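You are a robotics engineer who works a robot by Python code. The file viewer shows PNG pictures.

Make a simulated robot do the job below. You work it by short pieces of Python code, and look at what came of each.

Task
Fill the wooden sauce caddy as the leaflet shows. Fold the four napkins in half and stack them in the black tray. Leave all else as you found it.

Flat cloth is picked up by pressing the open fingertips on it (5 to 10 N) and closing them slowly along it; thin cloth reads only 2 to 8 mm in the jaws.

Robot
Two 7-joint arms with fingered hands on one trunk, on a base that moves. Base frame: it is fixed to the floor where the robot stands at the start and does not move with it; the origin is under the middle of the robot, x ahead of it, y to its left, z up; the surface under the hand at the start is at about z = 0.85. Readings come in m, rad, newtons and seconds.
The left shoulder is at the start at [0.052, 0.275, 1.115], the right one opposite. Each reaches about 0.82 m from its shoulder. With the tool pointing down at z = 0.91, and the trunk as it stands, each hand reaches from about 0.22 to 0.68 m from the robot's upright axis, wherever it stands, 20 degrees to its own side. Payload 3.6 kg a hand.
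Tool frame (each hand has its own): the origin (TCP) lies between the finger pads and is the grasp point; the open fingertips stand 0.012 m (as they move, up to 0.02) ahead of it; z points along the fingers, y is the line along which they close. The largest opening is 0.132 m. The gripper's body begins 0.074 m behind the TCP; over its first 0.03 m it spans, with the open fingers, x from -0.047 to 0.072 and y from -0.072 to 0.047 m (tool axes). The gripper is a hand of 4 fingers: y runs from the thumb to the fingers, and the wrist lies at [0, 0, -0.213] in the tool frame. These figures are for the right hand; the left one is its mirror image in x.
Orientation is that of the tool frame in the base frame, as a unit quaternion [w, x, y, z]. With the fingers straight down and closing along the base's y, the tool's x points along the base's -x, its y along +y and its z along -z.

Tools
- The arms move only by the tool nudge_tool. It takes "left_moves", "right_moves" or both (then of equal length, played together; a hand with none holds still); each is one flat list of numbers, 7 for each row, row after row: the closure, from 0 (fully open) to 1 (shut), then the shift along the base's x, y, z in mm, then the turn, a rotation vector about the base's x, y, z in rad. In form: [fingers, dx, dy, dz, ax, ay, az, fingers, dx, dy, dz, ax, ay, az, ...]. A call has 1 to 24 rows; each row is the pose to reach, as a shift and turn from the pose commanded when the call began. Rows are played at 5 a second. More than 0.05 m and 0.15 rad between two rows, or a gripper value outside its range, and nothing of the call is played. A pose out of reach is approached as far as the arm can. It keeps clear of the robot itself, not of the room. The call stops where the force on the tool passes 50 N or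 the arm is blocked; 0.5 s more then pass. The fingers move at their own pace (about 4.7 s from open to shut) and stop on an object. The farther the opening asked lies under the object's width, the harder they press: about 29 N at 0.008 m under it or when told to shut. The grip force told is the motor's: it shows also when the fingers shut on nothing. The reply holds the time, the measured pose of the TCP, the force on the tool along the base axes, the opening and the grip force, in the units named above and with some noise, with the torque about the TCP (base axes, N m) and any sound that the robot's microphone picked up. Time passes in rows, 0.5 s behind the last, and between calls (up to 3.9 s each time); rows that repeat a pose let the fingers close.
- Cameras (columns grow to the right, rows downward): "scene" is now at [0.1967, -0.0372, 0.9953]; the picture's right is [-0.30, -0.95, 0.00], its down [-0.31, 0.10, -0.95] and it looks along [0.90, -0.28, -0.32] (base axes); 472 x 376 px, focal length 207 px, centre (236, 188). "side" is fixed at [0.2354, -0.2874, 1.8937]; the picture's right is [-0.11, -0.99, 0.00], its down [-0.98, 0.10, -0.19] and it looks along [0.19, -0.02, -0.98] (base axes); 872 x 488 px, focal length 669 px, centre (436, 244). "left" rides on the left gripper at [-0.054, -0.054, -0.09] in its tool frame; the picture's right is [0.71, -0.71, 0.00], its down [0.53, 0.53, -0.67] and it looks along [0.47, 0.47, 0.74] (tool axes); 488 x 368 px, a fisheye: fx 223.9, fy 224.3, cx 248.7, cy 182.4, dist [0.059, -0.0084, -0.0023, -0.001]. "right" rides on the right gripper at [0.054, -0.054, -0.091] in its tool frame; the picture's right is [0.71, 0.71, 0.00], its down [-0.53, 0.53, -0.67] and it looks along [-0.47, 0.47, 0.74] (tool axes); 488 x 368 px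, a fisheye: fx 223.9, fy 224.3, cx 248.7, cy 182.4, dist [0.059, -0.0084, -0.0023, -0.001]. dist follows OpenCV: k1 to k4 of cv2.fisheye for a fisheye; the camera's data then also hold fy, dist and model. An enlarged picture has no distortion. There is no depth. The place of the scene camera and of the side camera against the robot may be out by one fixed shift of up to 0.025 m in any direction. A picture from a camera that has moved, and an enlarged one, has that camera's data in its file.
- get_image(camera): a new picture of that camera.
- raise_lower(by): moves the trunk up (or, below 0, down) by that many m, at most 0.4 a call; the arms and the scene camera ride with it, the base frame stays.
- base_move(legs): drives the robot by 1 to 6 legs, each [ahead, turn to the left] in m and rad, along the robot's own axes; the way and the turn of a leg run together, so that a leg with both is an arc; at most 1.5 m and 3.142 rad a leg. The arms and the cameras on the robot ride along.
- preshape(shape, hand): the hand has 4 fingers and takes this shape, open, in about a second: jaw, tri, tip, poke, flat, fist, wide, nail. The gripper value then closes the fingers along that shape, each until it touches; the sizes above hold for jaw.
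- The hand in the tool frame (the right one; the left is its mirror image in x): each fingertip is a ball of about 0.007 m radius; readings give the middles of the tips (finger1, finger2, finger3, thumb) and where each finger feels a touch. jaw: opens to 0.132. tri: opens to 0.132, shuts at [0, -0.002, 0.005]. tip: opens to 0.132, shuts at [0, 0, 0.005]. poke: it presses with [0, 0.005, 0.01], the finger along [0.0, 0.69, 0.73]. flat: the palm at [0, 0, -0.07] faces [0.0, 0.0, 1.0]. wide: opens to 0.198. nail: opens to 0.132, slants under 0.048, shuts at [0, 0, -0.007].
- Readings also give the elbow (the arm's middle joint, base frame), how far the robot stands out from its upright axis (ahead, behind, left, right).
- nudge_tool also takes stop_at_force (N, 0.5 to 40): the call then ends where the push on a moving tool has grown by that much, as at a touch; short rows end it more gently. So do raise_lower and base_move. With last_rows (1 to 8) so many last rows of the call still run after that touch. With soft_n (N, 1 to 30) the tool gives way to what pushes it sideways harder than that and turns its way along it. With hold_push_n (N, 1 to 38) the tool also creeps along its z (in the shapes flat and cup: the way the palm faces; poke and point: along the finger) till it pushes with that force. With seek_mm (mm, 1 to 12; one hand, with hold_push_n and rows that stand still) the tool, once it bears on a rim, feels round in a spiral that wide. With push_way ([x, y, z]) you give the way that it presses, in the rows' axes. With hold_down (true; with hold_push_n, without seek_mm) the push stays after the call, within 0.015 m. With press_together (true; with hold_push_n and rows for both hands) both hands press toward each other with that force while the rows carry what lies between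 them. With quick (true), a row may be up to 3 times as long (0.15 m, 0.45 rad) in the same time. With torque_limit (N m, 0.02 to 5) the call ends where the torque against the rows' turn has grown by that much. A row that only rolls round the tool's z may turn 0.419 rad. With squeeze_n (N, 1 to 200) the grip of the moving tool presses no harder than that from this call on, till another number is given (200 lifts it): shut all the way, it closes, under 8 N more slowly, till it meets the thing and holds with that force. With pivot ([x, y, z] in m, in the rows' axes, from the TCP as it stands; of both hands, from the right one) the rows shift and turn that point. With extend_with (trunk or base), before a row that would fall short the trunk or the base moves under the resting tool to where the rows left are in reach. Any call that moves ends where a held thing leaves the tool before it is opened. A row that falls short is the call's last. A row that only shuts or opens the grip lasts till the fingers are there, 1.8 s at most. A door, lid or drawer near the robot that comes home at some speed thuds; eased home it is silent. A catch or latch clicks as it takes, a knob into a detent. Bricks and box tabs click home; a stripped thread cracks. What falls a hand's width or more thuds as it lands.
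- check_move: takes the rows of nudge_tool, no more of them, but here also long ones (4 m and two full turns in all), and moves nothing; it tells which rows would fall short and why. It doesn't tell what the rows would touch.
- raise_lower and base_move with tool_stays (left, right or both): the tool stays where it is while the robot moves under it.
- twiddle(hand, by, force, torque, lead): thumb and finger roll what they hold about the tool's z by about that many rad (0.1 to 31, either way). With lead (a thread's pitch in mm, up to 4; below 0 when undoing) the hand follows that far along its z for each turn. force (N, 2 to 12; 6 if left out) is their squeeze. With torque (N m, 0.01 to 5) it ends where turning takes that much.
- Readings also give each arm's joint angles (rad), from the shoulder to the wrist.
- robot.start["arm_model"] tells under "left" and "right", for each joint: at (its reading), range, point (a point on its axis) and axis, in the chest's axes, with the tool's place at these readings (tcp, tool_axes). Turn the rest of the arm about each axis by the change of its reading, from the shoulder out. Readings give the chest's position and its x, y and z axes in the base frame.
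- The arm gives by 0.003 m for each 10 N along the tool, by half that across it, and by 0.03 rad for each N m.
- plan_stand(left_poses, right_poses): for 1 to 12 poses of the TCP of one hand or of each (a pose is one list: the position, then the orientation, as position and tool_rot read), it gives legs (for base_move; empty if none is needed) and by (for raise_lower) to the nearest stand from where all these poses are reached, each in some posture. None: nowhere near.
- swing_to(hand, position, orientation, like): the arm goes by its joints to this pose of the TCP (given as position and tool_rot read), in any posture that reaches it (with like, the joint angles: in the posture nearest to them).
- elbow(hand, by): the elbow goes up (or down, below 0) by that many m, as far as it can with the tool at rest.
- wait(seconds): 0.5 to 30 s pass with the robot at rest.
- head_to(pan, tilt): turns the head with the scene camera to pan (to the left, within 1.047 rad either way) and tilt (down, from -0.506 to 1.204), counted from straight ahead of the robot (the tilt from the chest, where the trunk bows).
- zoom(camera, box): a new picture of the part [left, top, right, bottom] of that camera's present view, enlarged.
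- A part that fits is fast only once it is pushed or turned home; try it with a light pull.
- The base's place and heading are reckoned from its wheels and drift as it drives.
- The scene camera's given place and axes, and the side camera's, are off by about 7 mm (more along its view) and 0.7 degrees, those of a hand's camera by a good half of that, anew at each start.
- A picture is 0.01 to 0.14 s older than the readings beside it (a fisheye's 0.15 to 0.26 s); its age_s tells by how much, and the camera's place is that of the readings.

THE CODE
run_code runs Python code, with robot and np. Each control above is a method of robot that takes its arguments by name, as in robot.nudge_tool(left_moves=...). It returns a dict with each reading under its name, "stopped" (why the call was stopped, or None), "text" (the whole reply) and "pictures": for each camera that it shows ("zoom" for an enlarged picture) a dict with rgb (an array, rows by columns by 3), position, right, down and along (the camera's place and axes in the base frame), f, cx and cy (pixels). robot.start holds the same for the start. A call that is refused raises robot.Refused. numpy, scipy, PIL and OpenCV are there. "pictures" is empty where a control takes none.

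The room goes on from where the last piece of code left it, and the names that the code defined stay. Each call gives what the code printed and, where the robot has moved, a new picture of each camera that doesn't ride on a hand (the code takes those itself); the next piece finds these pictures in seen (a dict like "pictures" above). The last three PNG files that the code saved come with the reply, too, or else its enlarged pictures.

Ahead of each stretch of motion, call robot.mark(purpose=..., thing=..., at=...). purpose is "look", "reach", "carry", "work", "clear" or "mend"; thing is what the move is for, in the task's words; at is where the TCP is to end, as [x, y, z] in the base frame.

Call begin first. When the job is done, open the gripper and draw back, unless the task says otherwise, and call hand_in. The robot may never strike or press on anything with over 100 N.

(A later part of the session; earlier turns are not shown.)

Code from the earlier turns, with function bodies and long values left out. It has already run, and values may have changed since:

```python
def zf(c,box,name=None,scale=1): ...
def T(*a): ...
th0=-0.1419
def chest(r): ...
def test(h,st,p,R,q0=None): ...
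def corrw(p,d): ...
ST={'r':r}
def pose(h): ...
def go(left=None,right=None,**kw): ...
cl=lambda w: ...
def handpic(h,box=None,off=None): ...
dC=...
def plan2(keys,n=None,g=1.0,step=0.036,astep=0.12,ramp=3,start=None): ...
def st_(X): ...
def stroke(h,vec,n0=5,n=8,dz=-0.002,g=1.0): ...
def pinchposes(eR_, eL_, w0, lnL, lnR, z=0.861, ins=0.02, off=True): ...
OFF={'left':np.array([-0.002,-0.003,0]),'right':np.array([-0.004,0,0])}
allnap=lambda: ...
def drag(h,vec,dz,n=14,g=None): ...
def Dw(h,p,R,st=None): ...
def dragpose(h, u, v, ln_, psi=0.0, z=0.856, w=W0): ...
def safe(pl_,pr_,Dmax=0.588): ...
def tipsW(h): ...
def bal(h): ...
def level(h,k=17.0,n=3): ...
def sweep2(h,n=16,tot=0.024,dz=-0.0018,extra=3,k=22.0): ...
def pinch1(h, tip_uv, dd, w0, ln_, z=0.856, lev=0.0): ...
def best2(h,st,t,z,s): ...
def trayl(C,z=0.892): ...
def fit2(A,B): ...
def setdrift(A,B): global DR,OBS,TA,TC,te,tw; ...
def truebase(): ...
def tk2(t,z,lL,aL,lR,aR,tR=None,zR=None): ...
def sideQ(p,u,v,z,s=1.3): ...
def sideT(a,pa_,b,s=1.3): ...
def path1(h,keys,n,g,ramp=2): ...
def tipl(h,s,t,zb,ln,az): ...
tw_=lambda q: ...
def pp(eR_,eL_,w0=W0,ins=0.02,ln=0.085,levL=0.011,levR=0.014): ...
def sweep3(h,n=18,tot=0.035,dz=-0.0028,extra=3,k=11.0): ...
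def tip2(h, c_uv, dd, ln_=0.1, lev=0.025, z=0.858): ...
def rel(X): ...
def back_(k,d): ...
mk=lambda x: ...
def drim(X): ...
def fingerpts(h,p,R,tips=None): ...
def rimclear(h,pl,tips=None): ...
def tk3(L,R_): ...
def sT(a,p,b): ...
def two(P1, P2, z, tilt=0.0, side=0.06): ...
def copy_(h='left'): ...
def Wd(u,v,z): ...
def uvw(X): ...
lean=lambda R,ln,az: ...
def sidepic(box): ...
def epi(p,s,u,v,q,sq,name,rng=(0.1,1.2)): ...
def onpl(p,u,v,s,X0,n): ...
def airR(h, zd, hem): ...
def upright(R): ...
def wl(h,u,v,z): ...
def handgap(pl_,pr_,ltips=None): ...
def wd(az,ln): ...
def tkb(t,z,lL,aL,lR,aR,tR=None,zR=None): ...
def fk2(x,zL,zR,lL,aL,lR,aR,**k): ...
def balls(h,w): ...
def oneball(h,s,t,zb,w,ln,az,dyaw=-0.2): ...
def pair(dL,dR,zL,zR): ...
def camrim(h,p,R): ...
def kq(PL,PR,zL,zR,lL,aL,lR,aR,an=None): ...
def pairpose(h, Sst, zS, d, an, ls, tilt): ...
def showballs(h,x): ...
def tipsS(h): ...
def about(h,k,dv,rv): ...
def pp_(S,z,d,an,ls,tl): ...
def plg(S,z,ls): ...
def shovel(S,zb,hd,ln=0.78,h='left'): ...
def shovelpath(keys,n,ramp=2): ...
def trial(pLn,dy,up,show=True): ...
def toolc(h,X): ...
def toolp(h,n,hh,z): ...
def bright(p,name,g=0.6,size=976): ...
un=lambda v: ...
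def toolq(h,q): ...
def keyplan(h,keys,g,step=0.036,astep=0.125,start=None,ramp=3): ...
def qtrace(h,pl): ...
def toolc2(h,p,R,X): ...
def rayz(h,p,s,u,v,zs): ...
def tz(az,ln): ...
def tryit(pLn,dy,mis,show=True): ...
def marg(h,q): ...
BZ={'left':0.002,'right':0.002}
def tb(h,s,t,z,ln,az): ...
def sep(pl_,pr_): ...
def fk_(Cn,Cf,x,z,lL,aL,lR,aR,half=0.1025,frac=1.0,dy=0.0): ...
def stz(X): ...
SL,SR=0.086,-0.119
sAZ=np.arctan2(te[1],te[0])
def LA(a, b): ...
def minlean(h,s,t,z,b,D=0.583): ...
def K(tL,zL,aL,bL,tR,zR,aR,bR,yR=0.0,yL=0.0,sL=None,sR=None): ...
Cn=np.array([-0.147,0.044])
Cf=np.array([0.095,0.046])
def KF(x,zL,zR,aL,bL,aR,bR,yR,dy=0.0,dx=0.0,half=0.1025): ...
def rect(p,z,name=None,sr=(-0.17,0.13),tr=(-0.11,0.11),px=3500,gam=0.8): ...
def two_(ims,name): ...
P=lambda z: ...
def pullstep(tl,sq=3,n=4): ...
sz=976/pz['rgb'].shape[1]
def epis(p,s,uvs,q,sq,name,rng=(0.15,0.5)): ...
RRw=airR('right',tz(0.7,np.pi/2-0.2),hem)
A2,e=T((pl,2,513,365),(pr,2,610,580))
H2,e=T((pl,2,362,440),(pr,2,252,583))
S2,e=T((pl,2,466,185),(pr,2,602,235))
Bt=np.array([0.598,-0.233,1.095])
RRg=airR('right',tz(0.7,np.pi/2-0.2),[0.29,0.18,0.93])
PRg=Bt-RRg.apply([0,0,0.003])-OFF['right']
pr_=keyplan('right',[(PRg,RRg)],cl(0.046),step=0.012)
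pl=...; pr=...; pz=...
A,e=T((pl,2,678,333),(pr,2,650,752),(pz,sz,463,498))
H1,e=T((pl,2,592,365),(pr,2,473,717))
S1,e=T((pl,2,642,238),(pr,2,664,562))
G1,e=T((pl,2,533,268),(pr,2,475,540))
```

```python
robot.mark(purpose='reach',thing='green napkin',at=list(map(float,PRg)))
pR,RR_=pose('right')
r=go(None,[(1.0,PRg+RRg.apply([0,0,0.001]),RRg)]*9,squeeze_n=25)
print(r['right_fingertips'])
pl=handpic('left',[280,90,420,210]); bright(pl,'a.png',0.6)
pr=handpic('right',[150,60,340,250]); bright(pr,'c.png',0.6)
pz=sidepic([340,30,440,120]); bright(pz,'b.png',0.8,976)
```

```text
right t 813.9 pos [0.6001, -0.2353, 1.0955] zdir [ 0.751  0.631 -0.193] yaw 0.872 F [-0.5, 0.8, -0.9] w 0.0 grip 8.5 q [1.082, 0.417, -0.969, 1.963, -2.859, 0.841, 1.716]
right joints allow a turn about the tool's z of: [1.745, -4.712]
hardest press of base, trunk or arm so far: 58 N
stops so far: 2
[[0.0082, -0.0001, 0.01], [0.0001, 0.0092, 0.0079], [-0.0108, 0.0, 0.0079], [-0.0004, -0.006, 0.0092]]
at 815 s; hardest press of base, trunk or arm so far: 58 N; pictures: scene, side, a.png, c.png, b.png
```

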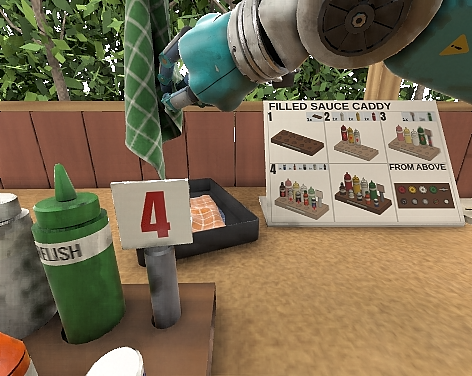

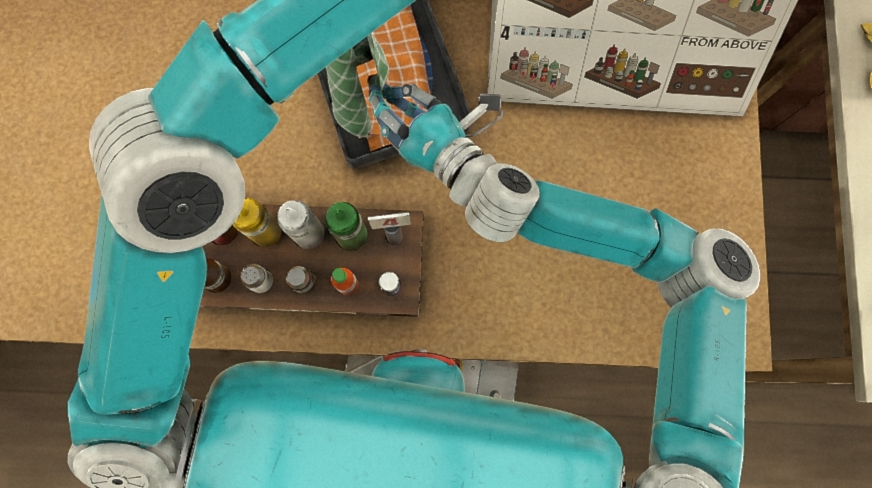

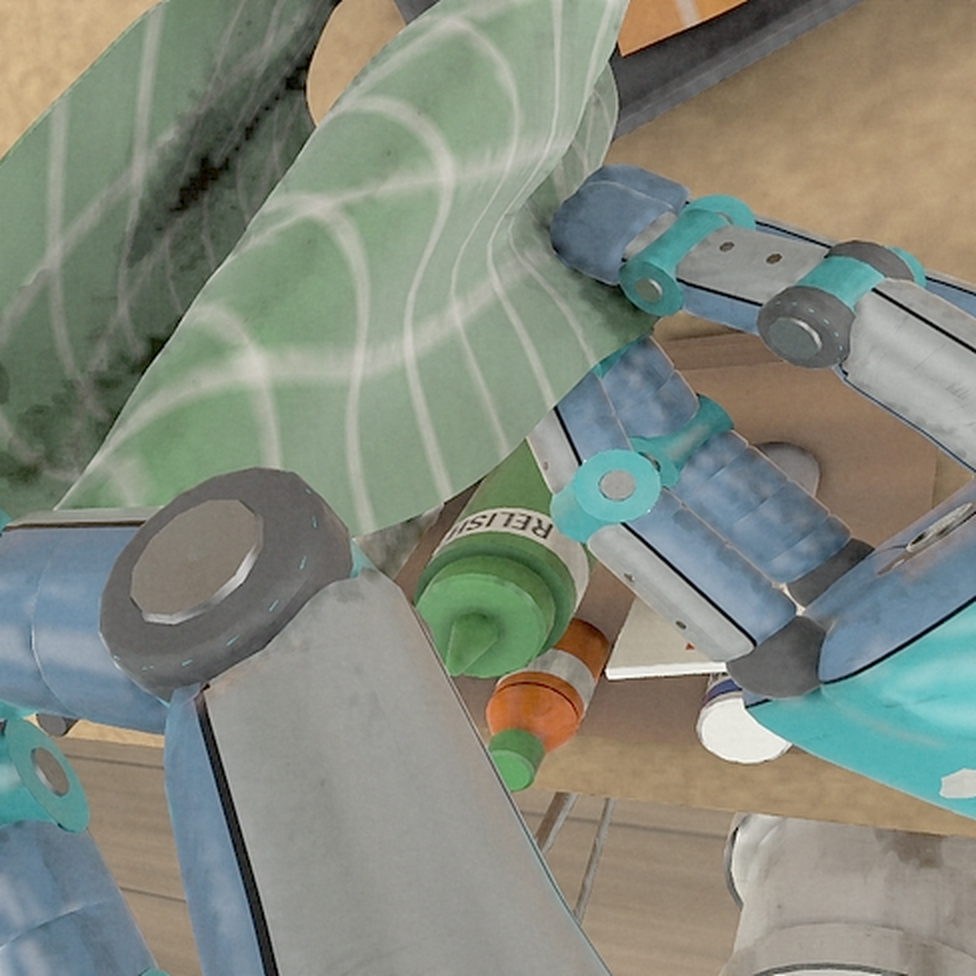

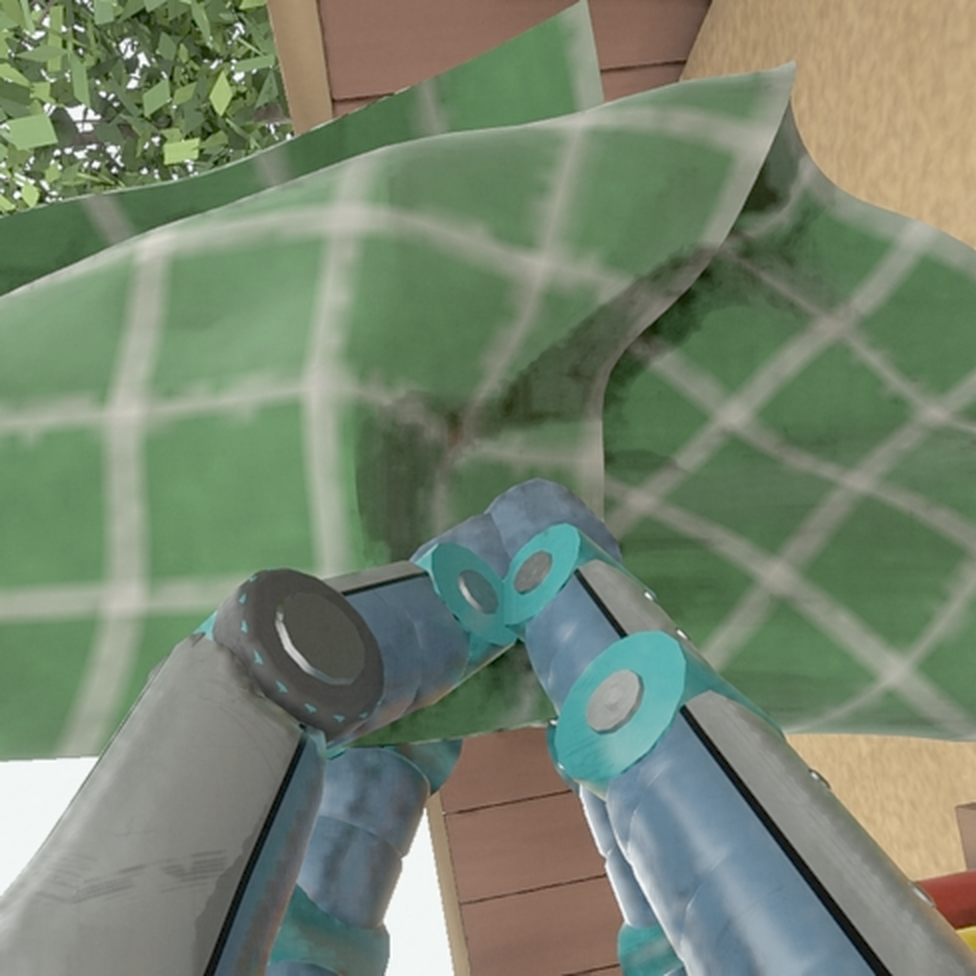

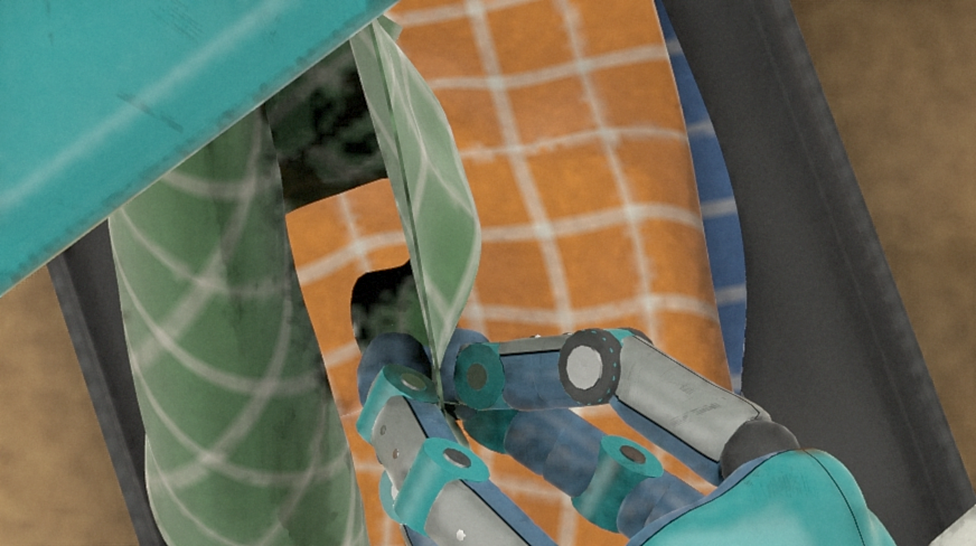

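```python
print(r['text'][:2500])
g=robot.get_image(camera='right'); print([k for k in g]); print(g['text'][:600])
pr=handpic('right',[170,110,330,270]); bright(pr,'c.png',0.6)
```

```text
time: 813.9
left_position: [0.6351, -0.2099, 1.3047]
left_tool_rot: [0.192, -0.137, 0.937, 0.258]
left_force: [-0.2, -0.1, 0.5]
left_mean force: [0.01, 0.03, 0.44]
left_wrist_torque: [0.0, 0.0, -0.06]
left_gripper_width: 0.0083
left_grasp_force: 25.3
left_shape: jaw
left_fingertips: [[-0.006, 0.0001, 0.0033], [0.0003, 0.0083, 0.0038], [0.0076, 0.0002, 0.0014], [-0.0002, -0.0068, 0.0028]]
left_joint angles: [2.433, 0.386, -2.021, 0.864, -1.112, 1.953, -0.443]
left_elbow: [0.4047, -0.0939, 1.4192]
right_position: [0.6001, -0.2353, 1.0955]
right_tool_rot: [0.635, -0.508, 0.582, -0.012]
right_force: [-0.5, 0.8, -0.9]
right_mean force: [-0.57, 0.79, -1.0]
right_wrist_torque: [0.03, -0.11, -0.1]
right_gripper_width: 0.0
right_grasp_force: 8.5
right_shape: jaw
right_fingertips: [[0.0082, -0.0001, 0.01], [0.0001, 0.0092, 0.0079], [-0.0108, 0.0, 0.0079], [-0.0004, -0.006, 0.0092]]
right_joint angles: [1.082, 0.417, -0.969, 1.963, -2.859, 0.841, 1.716]
right_elbow: [0.3539, -0.6321, 1.052]
right joints allow a turn about the tool's z of: [1.745, -4.712]
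trunk travel left (down, up): [-0.446, 0.229]
robot x, y, heading: [0.1097, -0.241, -0.216]
stands out: [0.59, 0.26, 0.34, 0.39]
chest position: [0.1156, -0.2396, 1.1696]
chest axes: [[0.9756, -0.2183, -0.0227], [0.2183, 0.9759, 0.0], [0.0222, -0.005, 0.9997]]
head pan, tilt: [0.101, 0.3]
hardest press of base, trunk or arm so far: 58 N
stops so far: 2
['stopped', 'text', 'taken', 'pictures']
taken
at 817 s; hardest press of base, trunk or arm so far: 58 N; pictures: c.png
```

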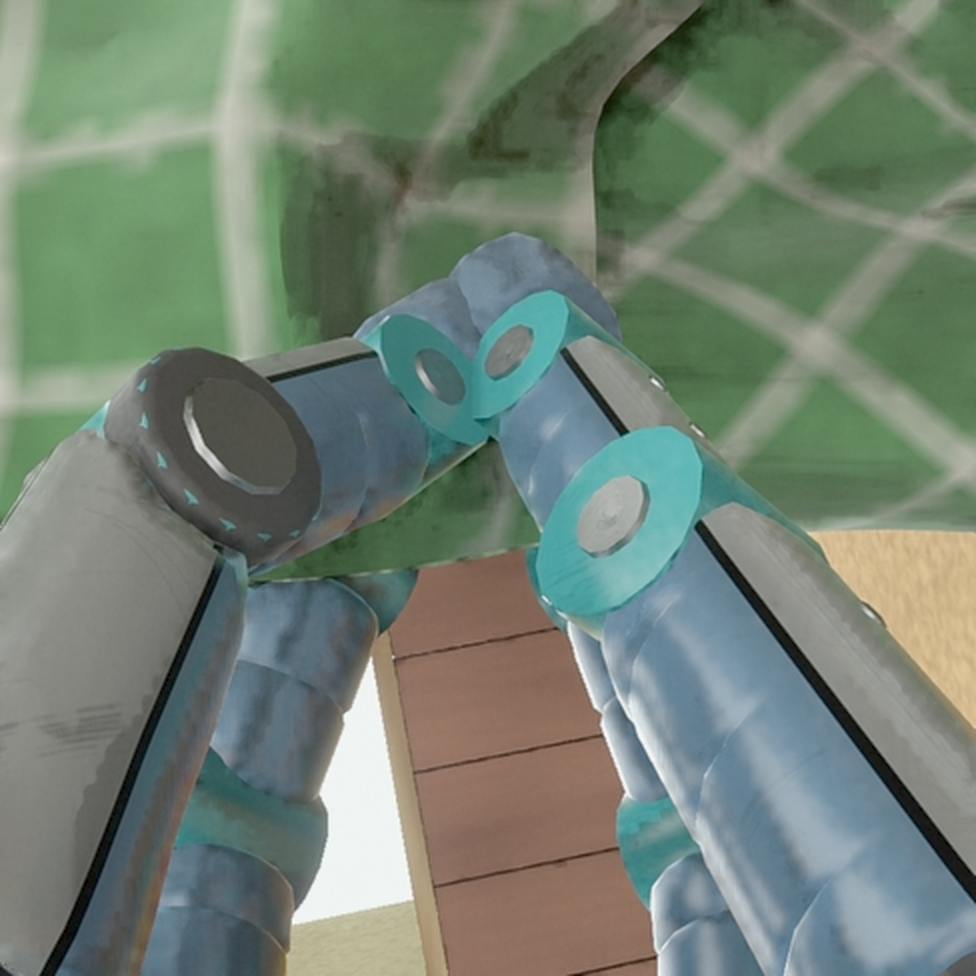

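```python
print(BZ,SL,SR,sAZ,th0,Cn,Cf)
BZ['right']=0.007; BZ['left']=0.003
SL,SR=0.096,-0.118
print(minlean('left',SL,0.058,1.155,-0.05),minlean('left',SL,0.066,1.098,-0.05),minlean('left',0.085,-0.066,0.98,-0.38),minlean('left',0.095,0.02,0.895,-0.4))
pl_,pr_=plan2([tb('left',0.0,0.045,1.26,0.5,0.6)+tb('right',-0.178,0.035,1.165,0.8,0.8), tkb(0.058,1.155,0.42,-0.05,0.62,1.2)],step=0.028,astep=0.1)
print(len(pl_),sep(pl_,pr_)); print(handgap(pl_,pr_).min()); print(qtrace('right',pr_).round(2)); print(qtrace('left',pl_).round(2)[::4])
print(safe(pl_,pr_))
```

```text
{'left': 0.002, 'right': 0.002} 0.086 -0.119 0.43064664409277076 -0.1419 [-0.147  0.044] [0.095 0.046]
(np.float64(0.44), np.float64(0.64), np.float64(0.0)) (np.float64(0.34), np.float64(0.63), np.float64(0.0)) (np.float64(0.5), np.float64(0.45), np.float64(0.0)) (np.float64(0.28), np.float64(0.61), np.float64(0.0))
16 [0.21  0.208 0.204 0.202 0.199 0.198 0.198 0.199 0.201 0.203 0.205 0.207 0.21  0.212 0.213 0.214]
0.11
[[ 1.02  0.37 -0.89  1.97 -2.81  0.89  1.61  0.    0.01]
 [ 1.04  0.37 -0.88  1.99 -2.79  0.96  1.62  0.    0.  ]
 [ 1.08  0.36 -0.86  2.01 -2.74  1.06  1.65  0.    0.  ]
 [ 1.12  0.35 -0.84  2.02 -2.68  1.16  1.68  0.    0.  ]
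 [ 1.17  0.34 -0.81  2.01 -2.61  1.25  1.7   0.    0.  ]
 [ 1.22  0.33 -0.79  2.   -2.53  1.34  1.73  0.    0.  ]
 [ 1.27  0.31 -0.75  1.96 -2.45  1.42  1.75  0.    0.  ]
 [ 1.33  0.29 -0.72  1.9  -2.35  1.49  1.76  0.    0.  ]
 [ 1.39  0.26 -0.68  1.81 -2.25  1.55  1.77  0.    0.  ]
 [ 1.45  0.23 -0.64  1.68 -2.16  1.59  1.75  0.    0.  ]
 [ 1.49  0.2  -0.62  1.57 -2.09  1.6   1.71  0.    0.  ]
 [ 1.52  0.17 -0.6   1.45 -2.05  1.59  1.66  0.    0.  ]
 [ 1.54  0.14 -0.59  1.33 -2.01  1.57  1.6   0.    0.  ]
 [ 1.56  0.11 -0.58  1.22 -1.98  1.55  1.53  0.    0.  ]
 [ 1.58  0.08 -0.58  1.14 -1.96  1.54  1.49  0.    0.  ]
 [ 1.59  0.07 -0.57  1.1  -1.95  1.53  1.46  0.    0.  ]]
[[ 2.43  0.4  -2.02  0.87 -1.12  1.94 -0.47  0.    0.  ]
 [ 2.4   0.52 -1.97  0.97 -1.18  1.78 -0.78  0.    0.  ]
 [ 2.27  0.62 -1.92  0.93 -1.23  1.58 -1.2   0.    0.  ]
 [ 2.06  0.69 -1.86  0.83 -1.2   1.35 -1.39  0.    0.  ]]
left Dmax 0.578 q2min 0.4 clear [0.323 0.287 0.39  0.233] g 1.0 1.0
right Dmax 0.541 q2min 0.07 clear [0.072 0.075 0.153 0.107] g 1.0 1.0
every row is in reach
True
at 817 s; hardest press of base, trunk or arm so far: 58 N; pictures: scene, side
```

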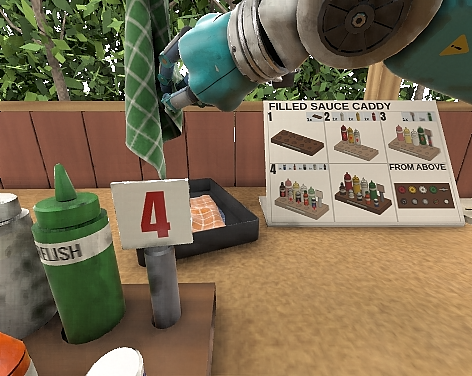

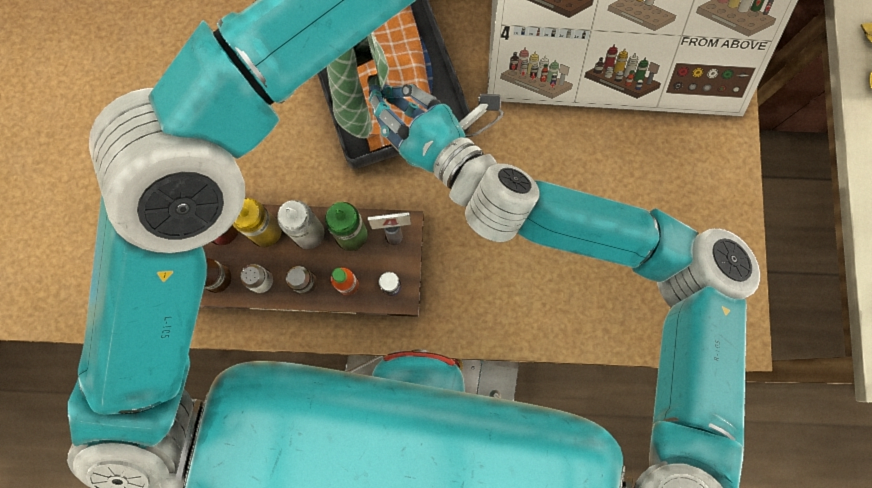

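```python
robot.mark(purpose='carry',thing='green napkin',at=list(map(float,pl_[-1][1])))
r=go(pl_,pr_)
print(r['right_fingertips'],r['left_fingertips'])
pl=handpic('left'); bright(pl,'a.png',0.6)
pr=handpic('right'); bright(pr,'c.png',0.6)
ps=corrw(zf('scene',[60,0,300,260]),dC); bright(ps,'b.png',0.7)
```

```text
left t 820.9 pos [0.8361, -0.1342, 1.1577] zdir [ 0.4   -0.079 -0.913] yaw -0.471 F [-8.0, -2.0, 1.4] w 0.0083 grip 25.2 q [1.957, 0.728, -1.819, 0.789, -1.161, 1.248, -1.438]
right t 820.9 pos [0.6356, -0.2004, 1.1607] zdir [ 0.283  0.507 -0.814] yaw 1.071 F [6.9, 1.5, -1.9] w 0.0 grip 24.5 q [1.635, 0.12, -0.672, 1.086, -1.834, 1.464, 1.478]
left joints allow a turn about the tool's z of: [1.571, -4.538]
right joints allow a turn about the tool's z of: [1.571, -4.363]
hardest press of base, trunk or arm so far: 58 N
stops so far: 2
[[0.006, 0.0004, 0.0105], [-0.0004, 0.0077, 0.0067], [-0.008, -0.001, 0.0064], [0.0003, -0.0008, 0.0047]] [[-0.0071, 0.0, 0.0037], [0.0003, 0.0083, 0.0038], [0.0076, 0.0002, 0.0014], [-0.0002, -0.0068, 0.0028]]
at 822 s; hardest press of base, trunk or arm so far: 58 N; pictures: scene, side, a.png, c.png, b.png
```

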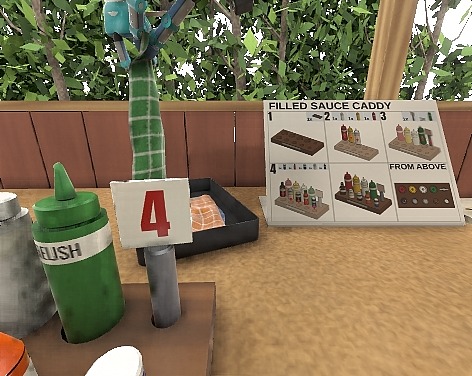

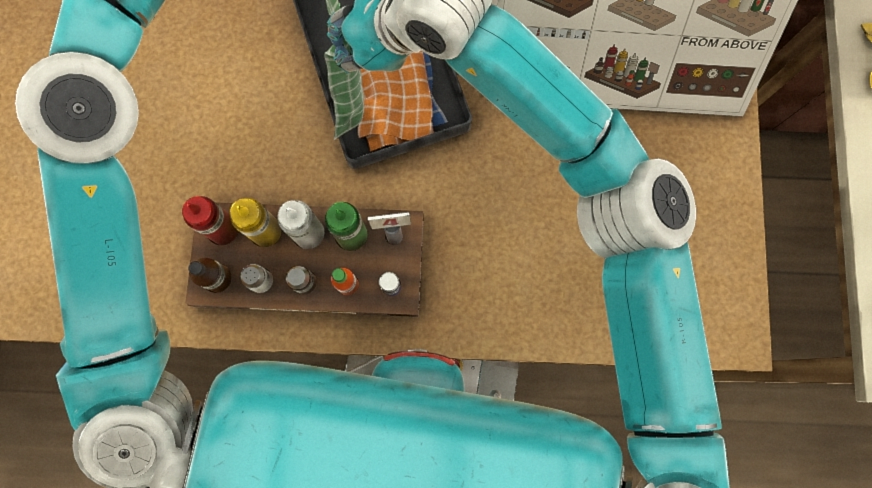

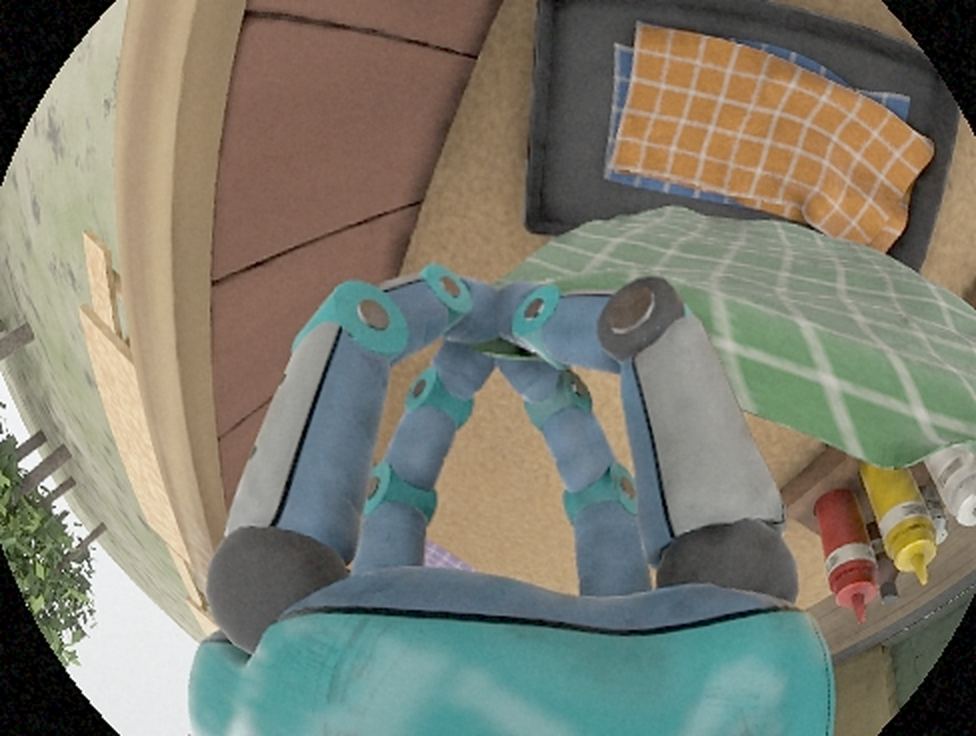

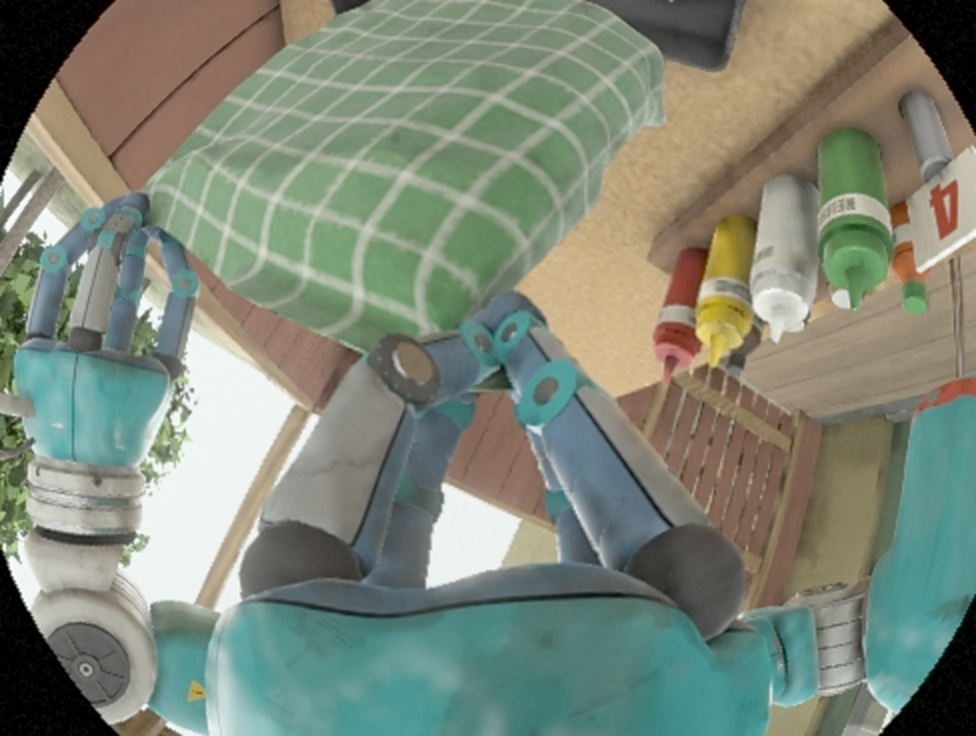

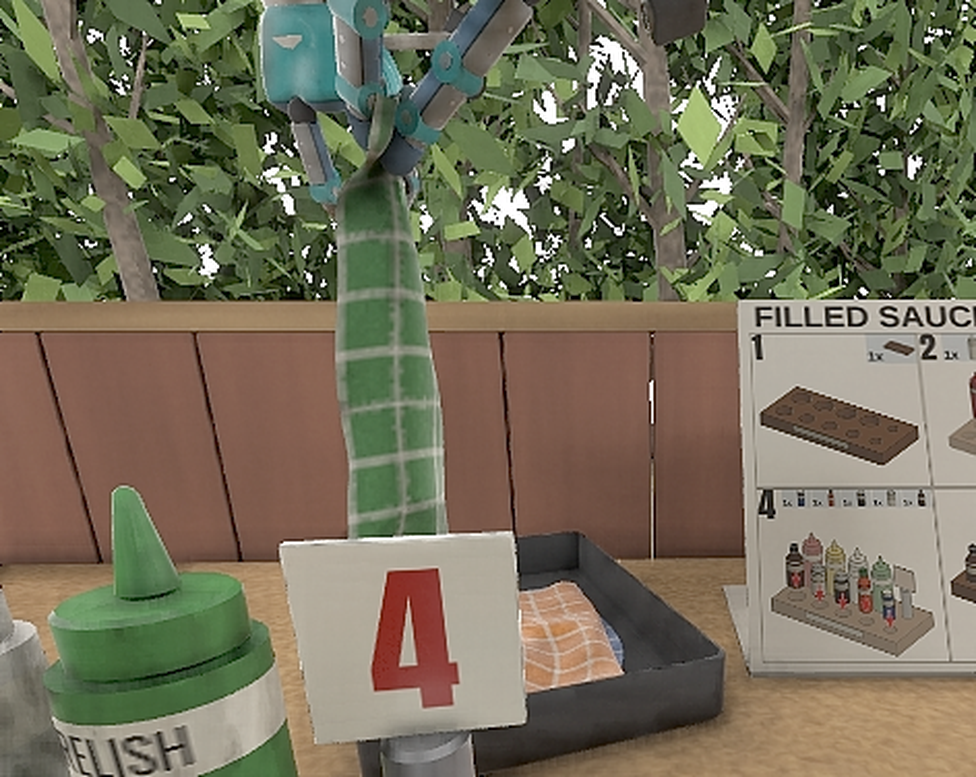

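```python
SL,SR=0.094,-0.111
pl_,pr_=plan2([tkb(0.056,1.14,0.40,-0.05,0.56,1.15,tR=0.050,zR=1.137)],step=0.008,astep=0.04)
print(len(pl_),sep(pl_,pr_))
if safe(pl_,pr_):
    robot.mark(purpose='carry',thing='green napkin',at=list(map(float,pl_[-1][1])))
    r=go(pl_,pr_)
    print(r['right_fingertips'],r['left_fingertips'])
```

```text
4 [0.209 0.208 0.206 0.205]
left Dmax 0.578 q2min 0.71 clear [0.325 0.313 0.385 0.226] g 1.0 1.0
right Dmax 0.55 q2min 0.11 clear [0.191 0.171 0.237 0.223] g 1.0 1.0
every row is in reach
left t 827.9 pos [0.8376, -0.1354, 1.1428] zdir [ 0.384 -0.074 -0.92 ] yaw -0.476 F [-4.2, -1.0, 1.1] w 0.0083 grip 25.0 q [1.934, 0.714, -1.819, 0.777, -1.162, 1.243, -1.447]
right t 827.9 pos [0.6422, -0.2064, 1.1426] zdir [ 0.276  0.449 -0.85 ] yaw 1.068 F [3.3, 0.7, -0.4] w 0.0 grip 24.6 q [1.649, 0.106, -0.71, 1.031, -1.845, 1.484, 1.445]
left joints allow a turn about the tool's z of: [1.571, -4.538]
right joints allow a turn about the tool's z of: [1.571, -4.363]
hardest press of base, trunk or arm so far: 58 N
stops so far: 2
[[0.006, 0.0004, 0.0105], [0.0003, 0.0067, 0.0061], [-0.008, -0.001, 0.0064], [0.0003, -0.0008, 0.0047]] [[-0.0071, 0.0, 0.0037], [0.0003, 0.0083, 0.0038], [0.0076, 0.0002, 0.0014], [-0.0002, -0.0068, 0.0028]]
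at 828 s; hardest press of base, trunk or arm so far: 58 N; pictures: scene, side
```

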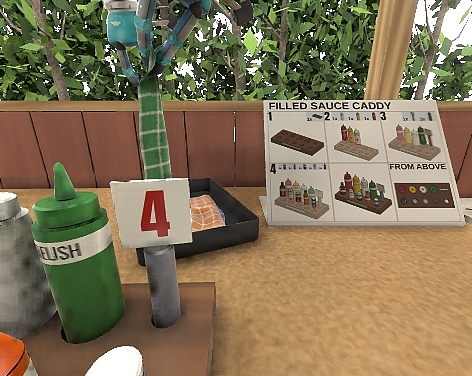

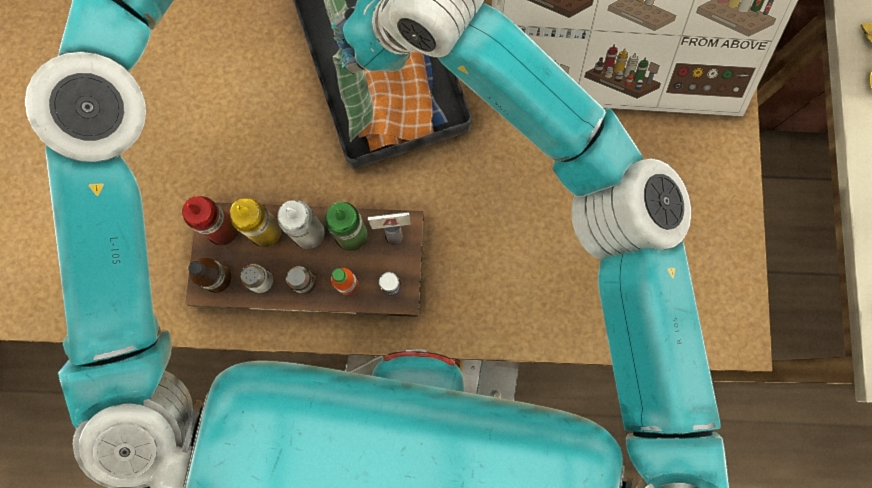

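```python
pl=handpic('left',[220,20,470,230]); bright(pl,'a.png',0.6)
pr=handpic('right',[100,0,380,220]); bright(pr,'c.png',0.6)
pz=sidepic([290,0,490,180]); bright(pz,'b.png',0.8,976)
ps=corrw(zf('scene',[60,0,300,260]),dC)
```

```text
at 830 s; hardest press of base, trunk or arm so far: 58 N; pictures: a.png, c.png, b.png
```

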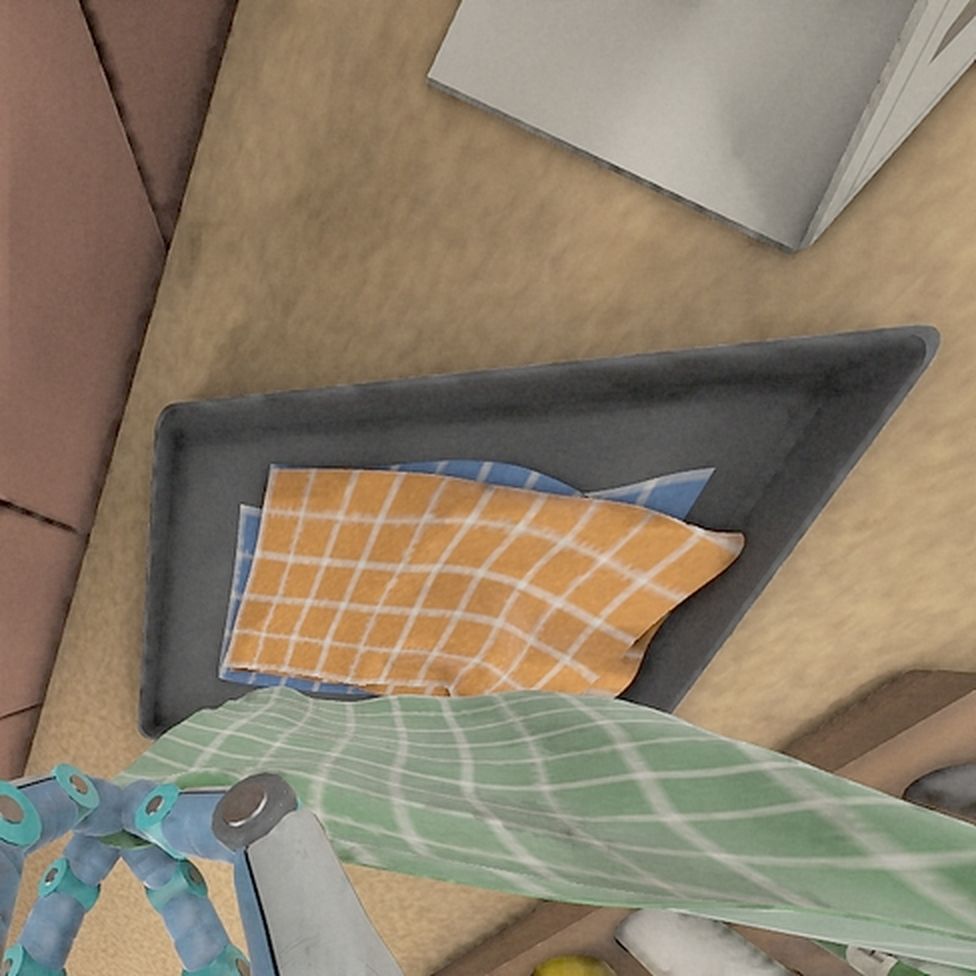

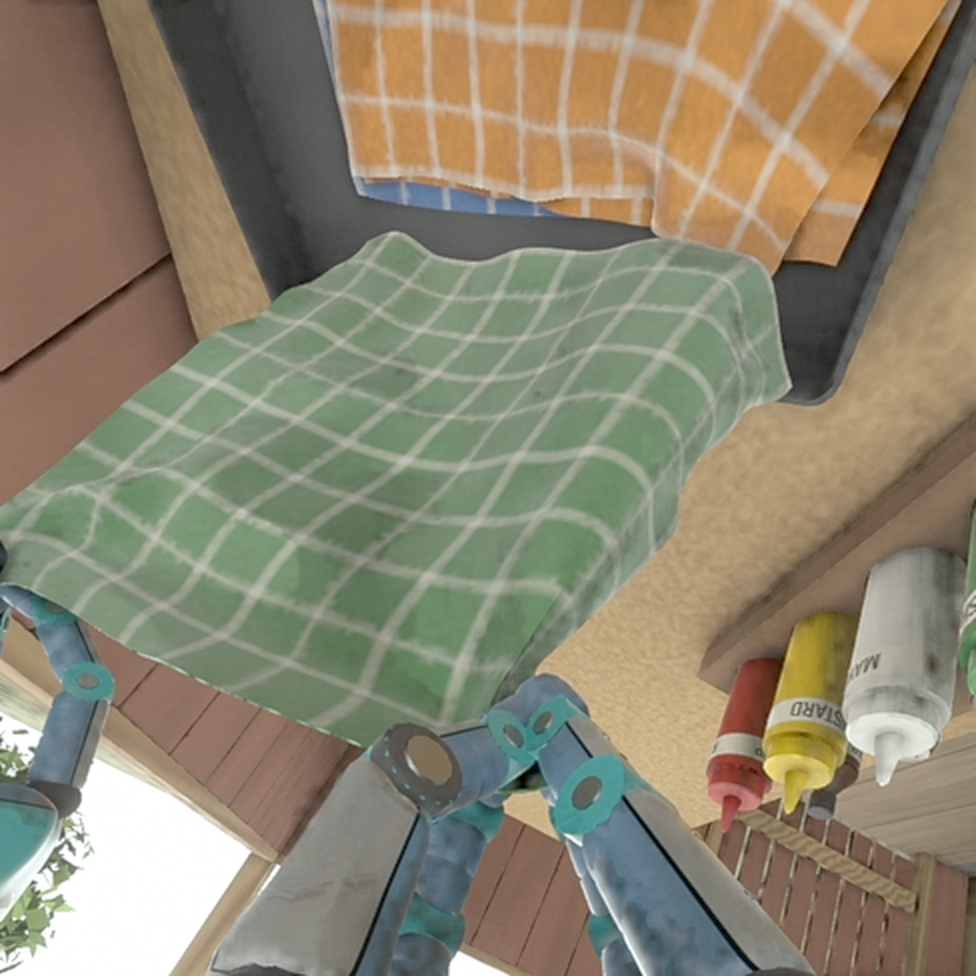

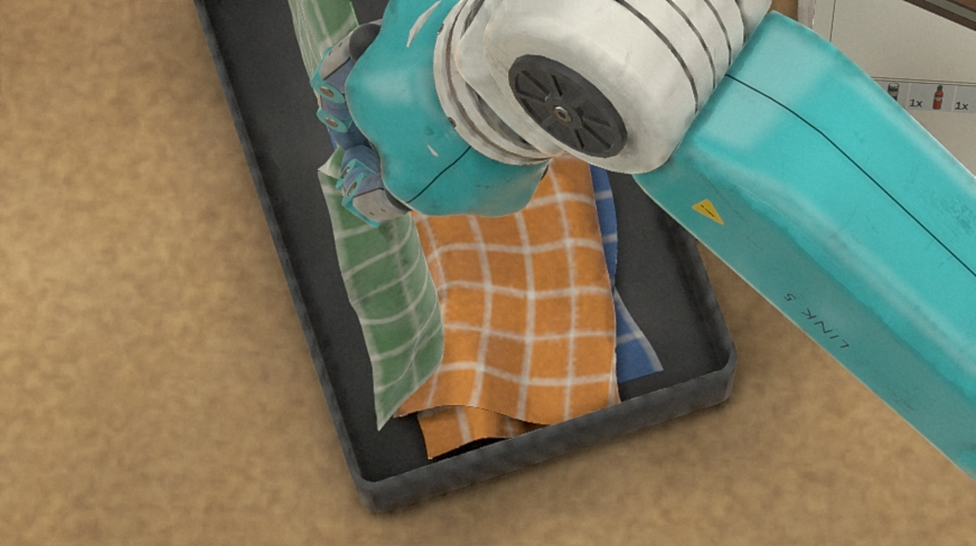

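```python
X,e=T((pr,2,792,386),(pz,sz,378,430)); print('near corner',stz(X),e)
X,e=T((pr,2,775,275),(pz,sz,440,365)); print('bend',stz(X),e)
X,e=T((pr,2,392,232),(pl,2,272,688)); print('far corner',stz(X),e)
X,e=T((pr,2,836,265),(pz,sz,428,460)); print('orange lower near corner',stz(X),e)
X,e=T((pr,2,775,280),(pz,sz,395,417)); print('orange upper near corner?',stz(X),e)
X,e=T((pr,2,356,178),(pl,2,226,667)); print('orange far hem corner',stz(X),e)
print(stz(pose('left')[0]+OFF['left']),stz(pose('right')[0]+OFF['right']))
```

```text
near corner [-0.141  0.081  0.923] [1.3 1.3]
bend [-0.123  0.042  0.931] [0.8 0.8]
far corner [0.064 0.051 0.899] [1.6 1.6]
orange lower near corner [-0.142  0.062  0.863] [1.7 1.7]
orange upper near corner? [-0.117  0.07   0.866] [0.5 0.5]
orange far hem corner [0.103 0.043 0.864] [2.2 2.2]
[0.094 0.057 1.143] [-0.114  0.048  1.143]
at 830 s; hardest press of base, trunk or arm so far: 58 N; pictures: none, as the robot has not moved
```

```python
pl=handpic('left',[210,110,330,230]); bright(pl,'a.png',0.55)
pr=handpic('right',[30,40,200,210]); bright(pr,'b.png',0.6)
pr2=handpic('right',[150,70,320,240]); bright(pr2,'c.png',0.6)
```

```text
at 830 s; hardest press of base, trunk or arm so far: 58 N; pictures: a.png, b.png, c.png
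```

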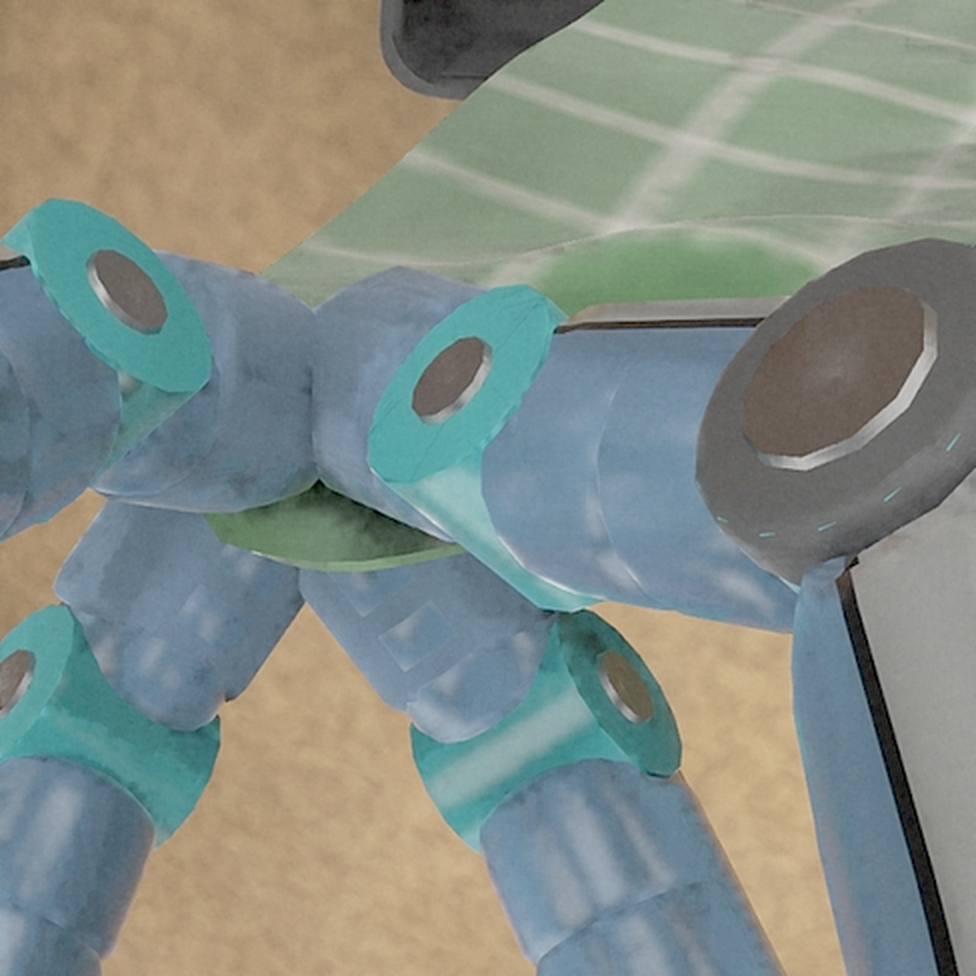

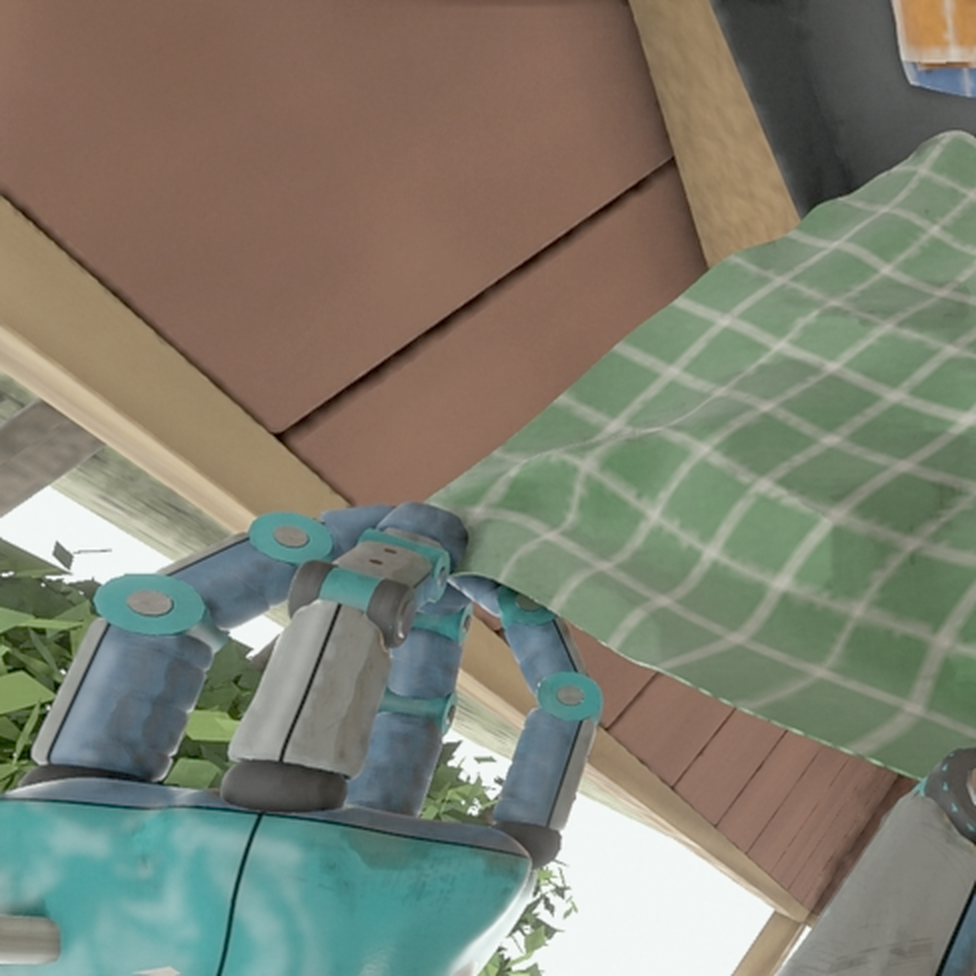

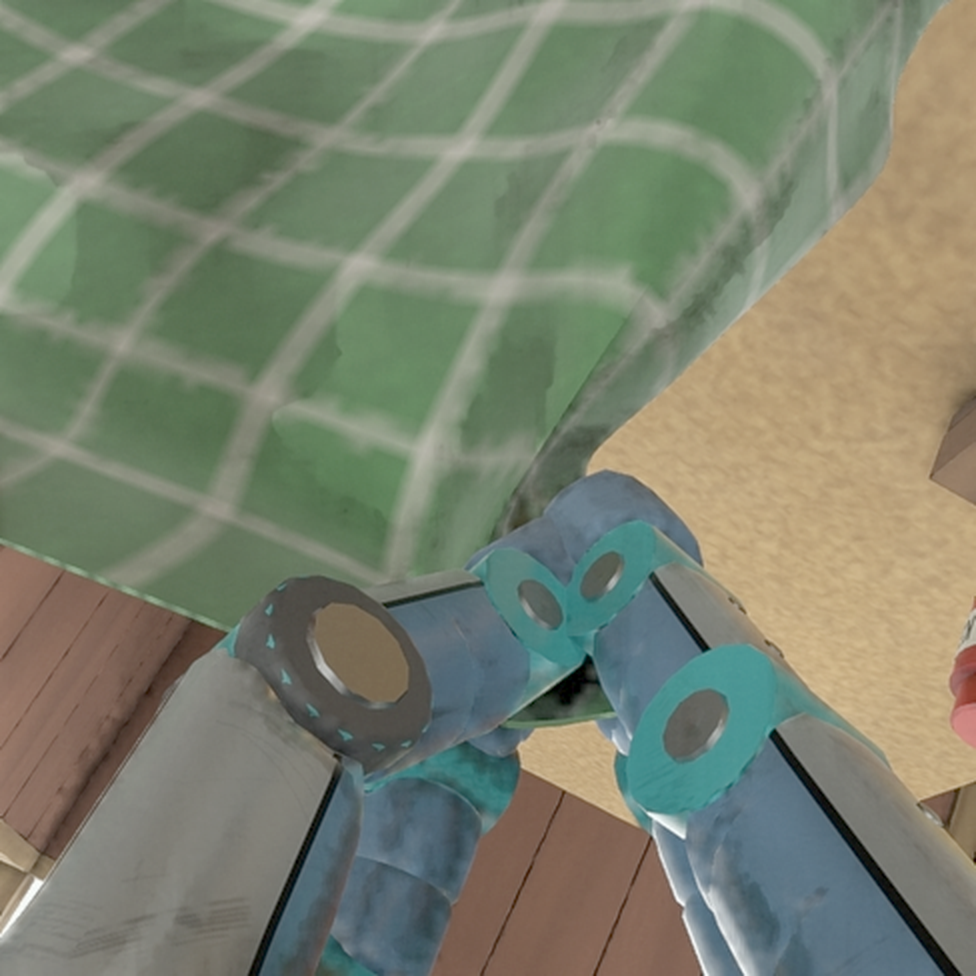

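```python
SL,SR=0.091,-0.106
q0=np.array(ST['r']['right_joint angles'])
for t,z in((0.052,1.119),(0.052,1.09),(0.03,1.065)):
  for a,b in((0.2,0.45),(0.25,0.4),(0.3,0.3),(0.35,0.25),(0.25,0.3),(0.15,0.35)):
    k=K(0.06,1.135,0.4,-0.05,t,z,a,b,0.4)
    q,e,er=test('right',chest(ST['r']),k[2],k[3],q0); print(t,z,a,b,round(Dw('right',k[2],k[3]),3),q.round(2),round(e,3))
```

```text
0.052 1.119 0.2 0.45 0.595 [ 1.78 -0.03 -0.67  0.52 -1.67  1.55  0.78] 0.0
0.052 1.119 0.25 0.4 0.586 [ 1.74  0.   -0.71  0.67 -1.72  1.53  0.86] 0.0
0.052 1.119 0.3 0.3 0.579 [ 1.75  0.02 -0.76  0.76 -1.79  1.53  0.93] 0.0
0.052 1.119 0.35 0.25 0.57 [ 1.73  0.04 -0.79  0.86 -1.83  1.51  1.  ] 0.0
0.052 1.119 0.25 0.3 0.589 [ 1.8  -0.03 -0.75  0.62 -1.76  1.55  0.87] 0.0
0.052 1.119 0.15 0.35 0.609 [ 1.95 -0.14 -0.71  0.19 -1.66  1.58  0.64] 0.004
0.052 1.09 0.2 0.45 0.59 [ 1.7  -0.02 -0.7   0.61 -1.7   1.52  0.8 ] 0.0
0.052 1.09 0.25 0.4 0.581 [ 1.67  0.01 -0.73  0.74 -1.74  1.5   0.88] 0.0
0.052 1.09 0.3 0.3 0.573 [ 1.68  0.02 -0.79  0.82 -1.81  1.49  0.95] 0.0
0.052 1.09 0.35 0.25 0.564 [ 1.67  0.04 -0.82  0.91 -1.86  1.48  1.01] 0.0
0.052 1.09 0.25 0.3 0.584 [ 1.73 -0.02 -0.78  0.7  -1.78  1.52  0.89] 0.0
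0.052 1.09 0.15 0.35 0.603 [ 1.88 -0.15 -0.72  0.24 -1.69  1.55  0.65] 0.0
0.03 1.065 0.2 0.45 0.585 [ 1.63  0.02 -0.72  0.68 -1.71  1.5   0.79] 0.0
0.03 1.065 0.25 0.4 0.575 [ 1.6   0.05 -0.75  0.8  -1.76  1.48  0.86] 0.0
0.03 1.065 0.3 0.3 0.567 [ 1.61  0.06 -0.81  0.89 -1.83  1.48  0.94] 0.0
0.03 1.065 0.35 0.25 0.557 [ 1.6   0.08 -0.84  0.97 -1.88  1.46  1.  ] 0.0
0.03 1.065 0.25 0.3 0.577 [ 1.65  0.03 -0.8   0.77 -1.8   1.51  0.89] 0.0
0.03 1.065 0.15 0.35 0.597 [ 1.74 -0.06 -0.75  0.46 -1.72  1.55  0.72] 0.0
at 830 s; hardest press of base, trunk or arm so far: 58 N; pictures: none, as the robot has not moved
```

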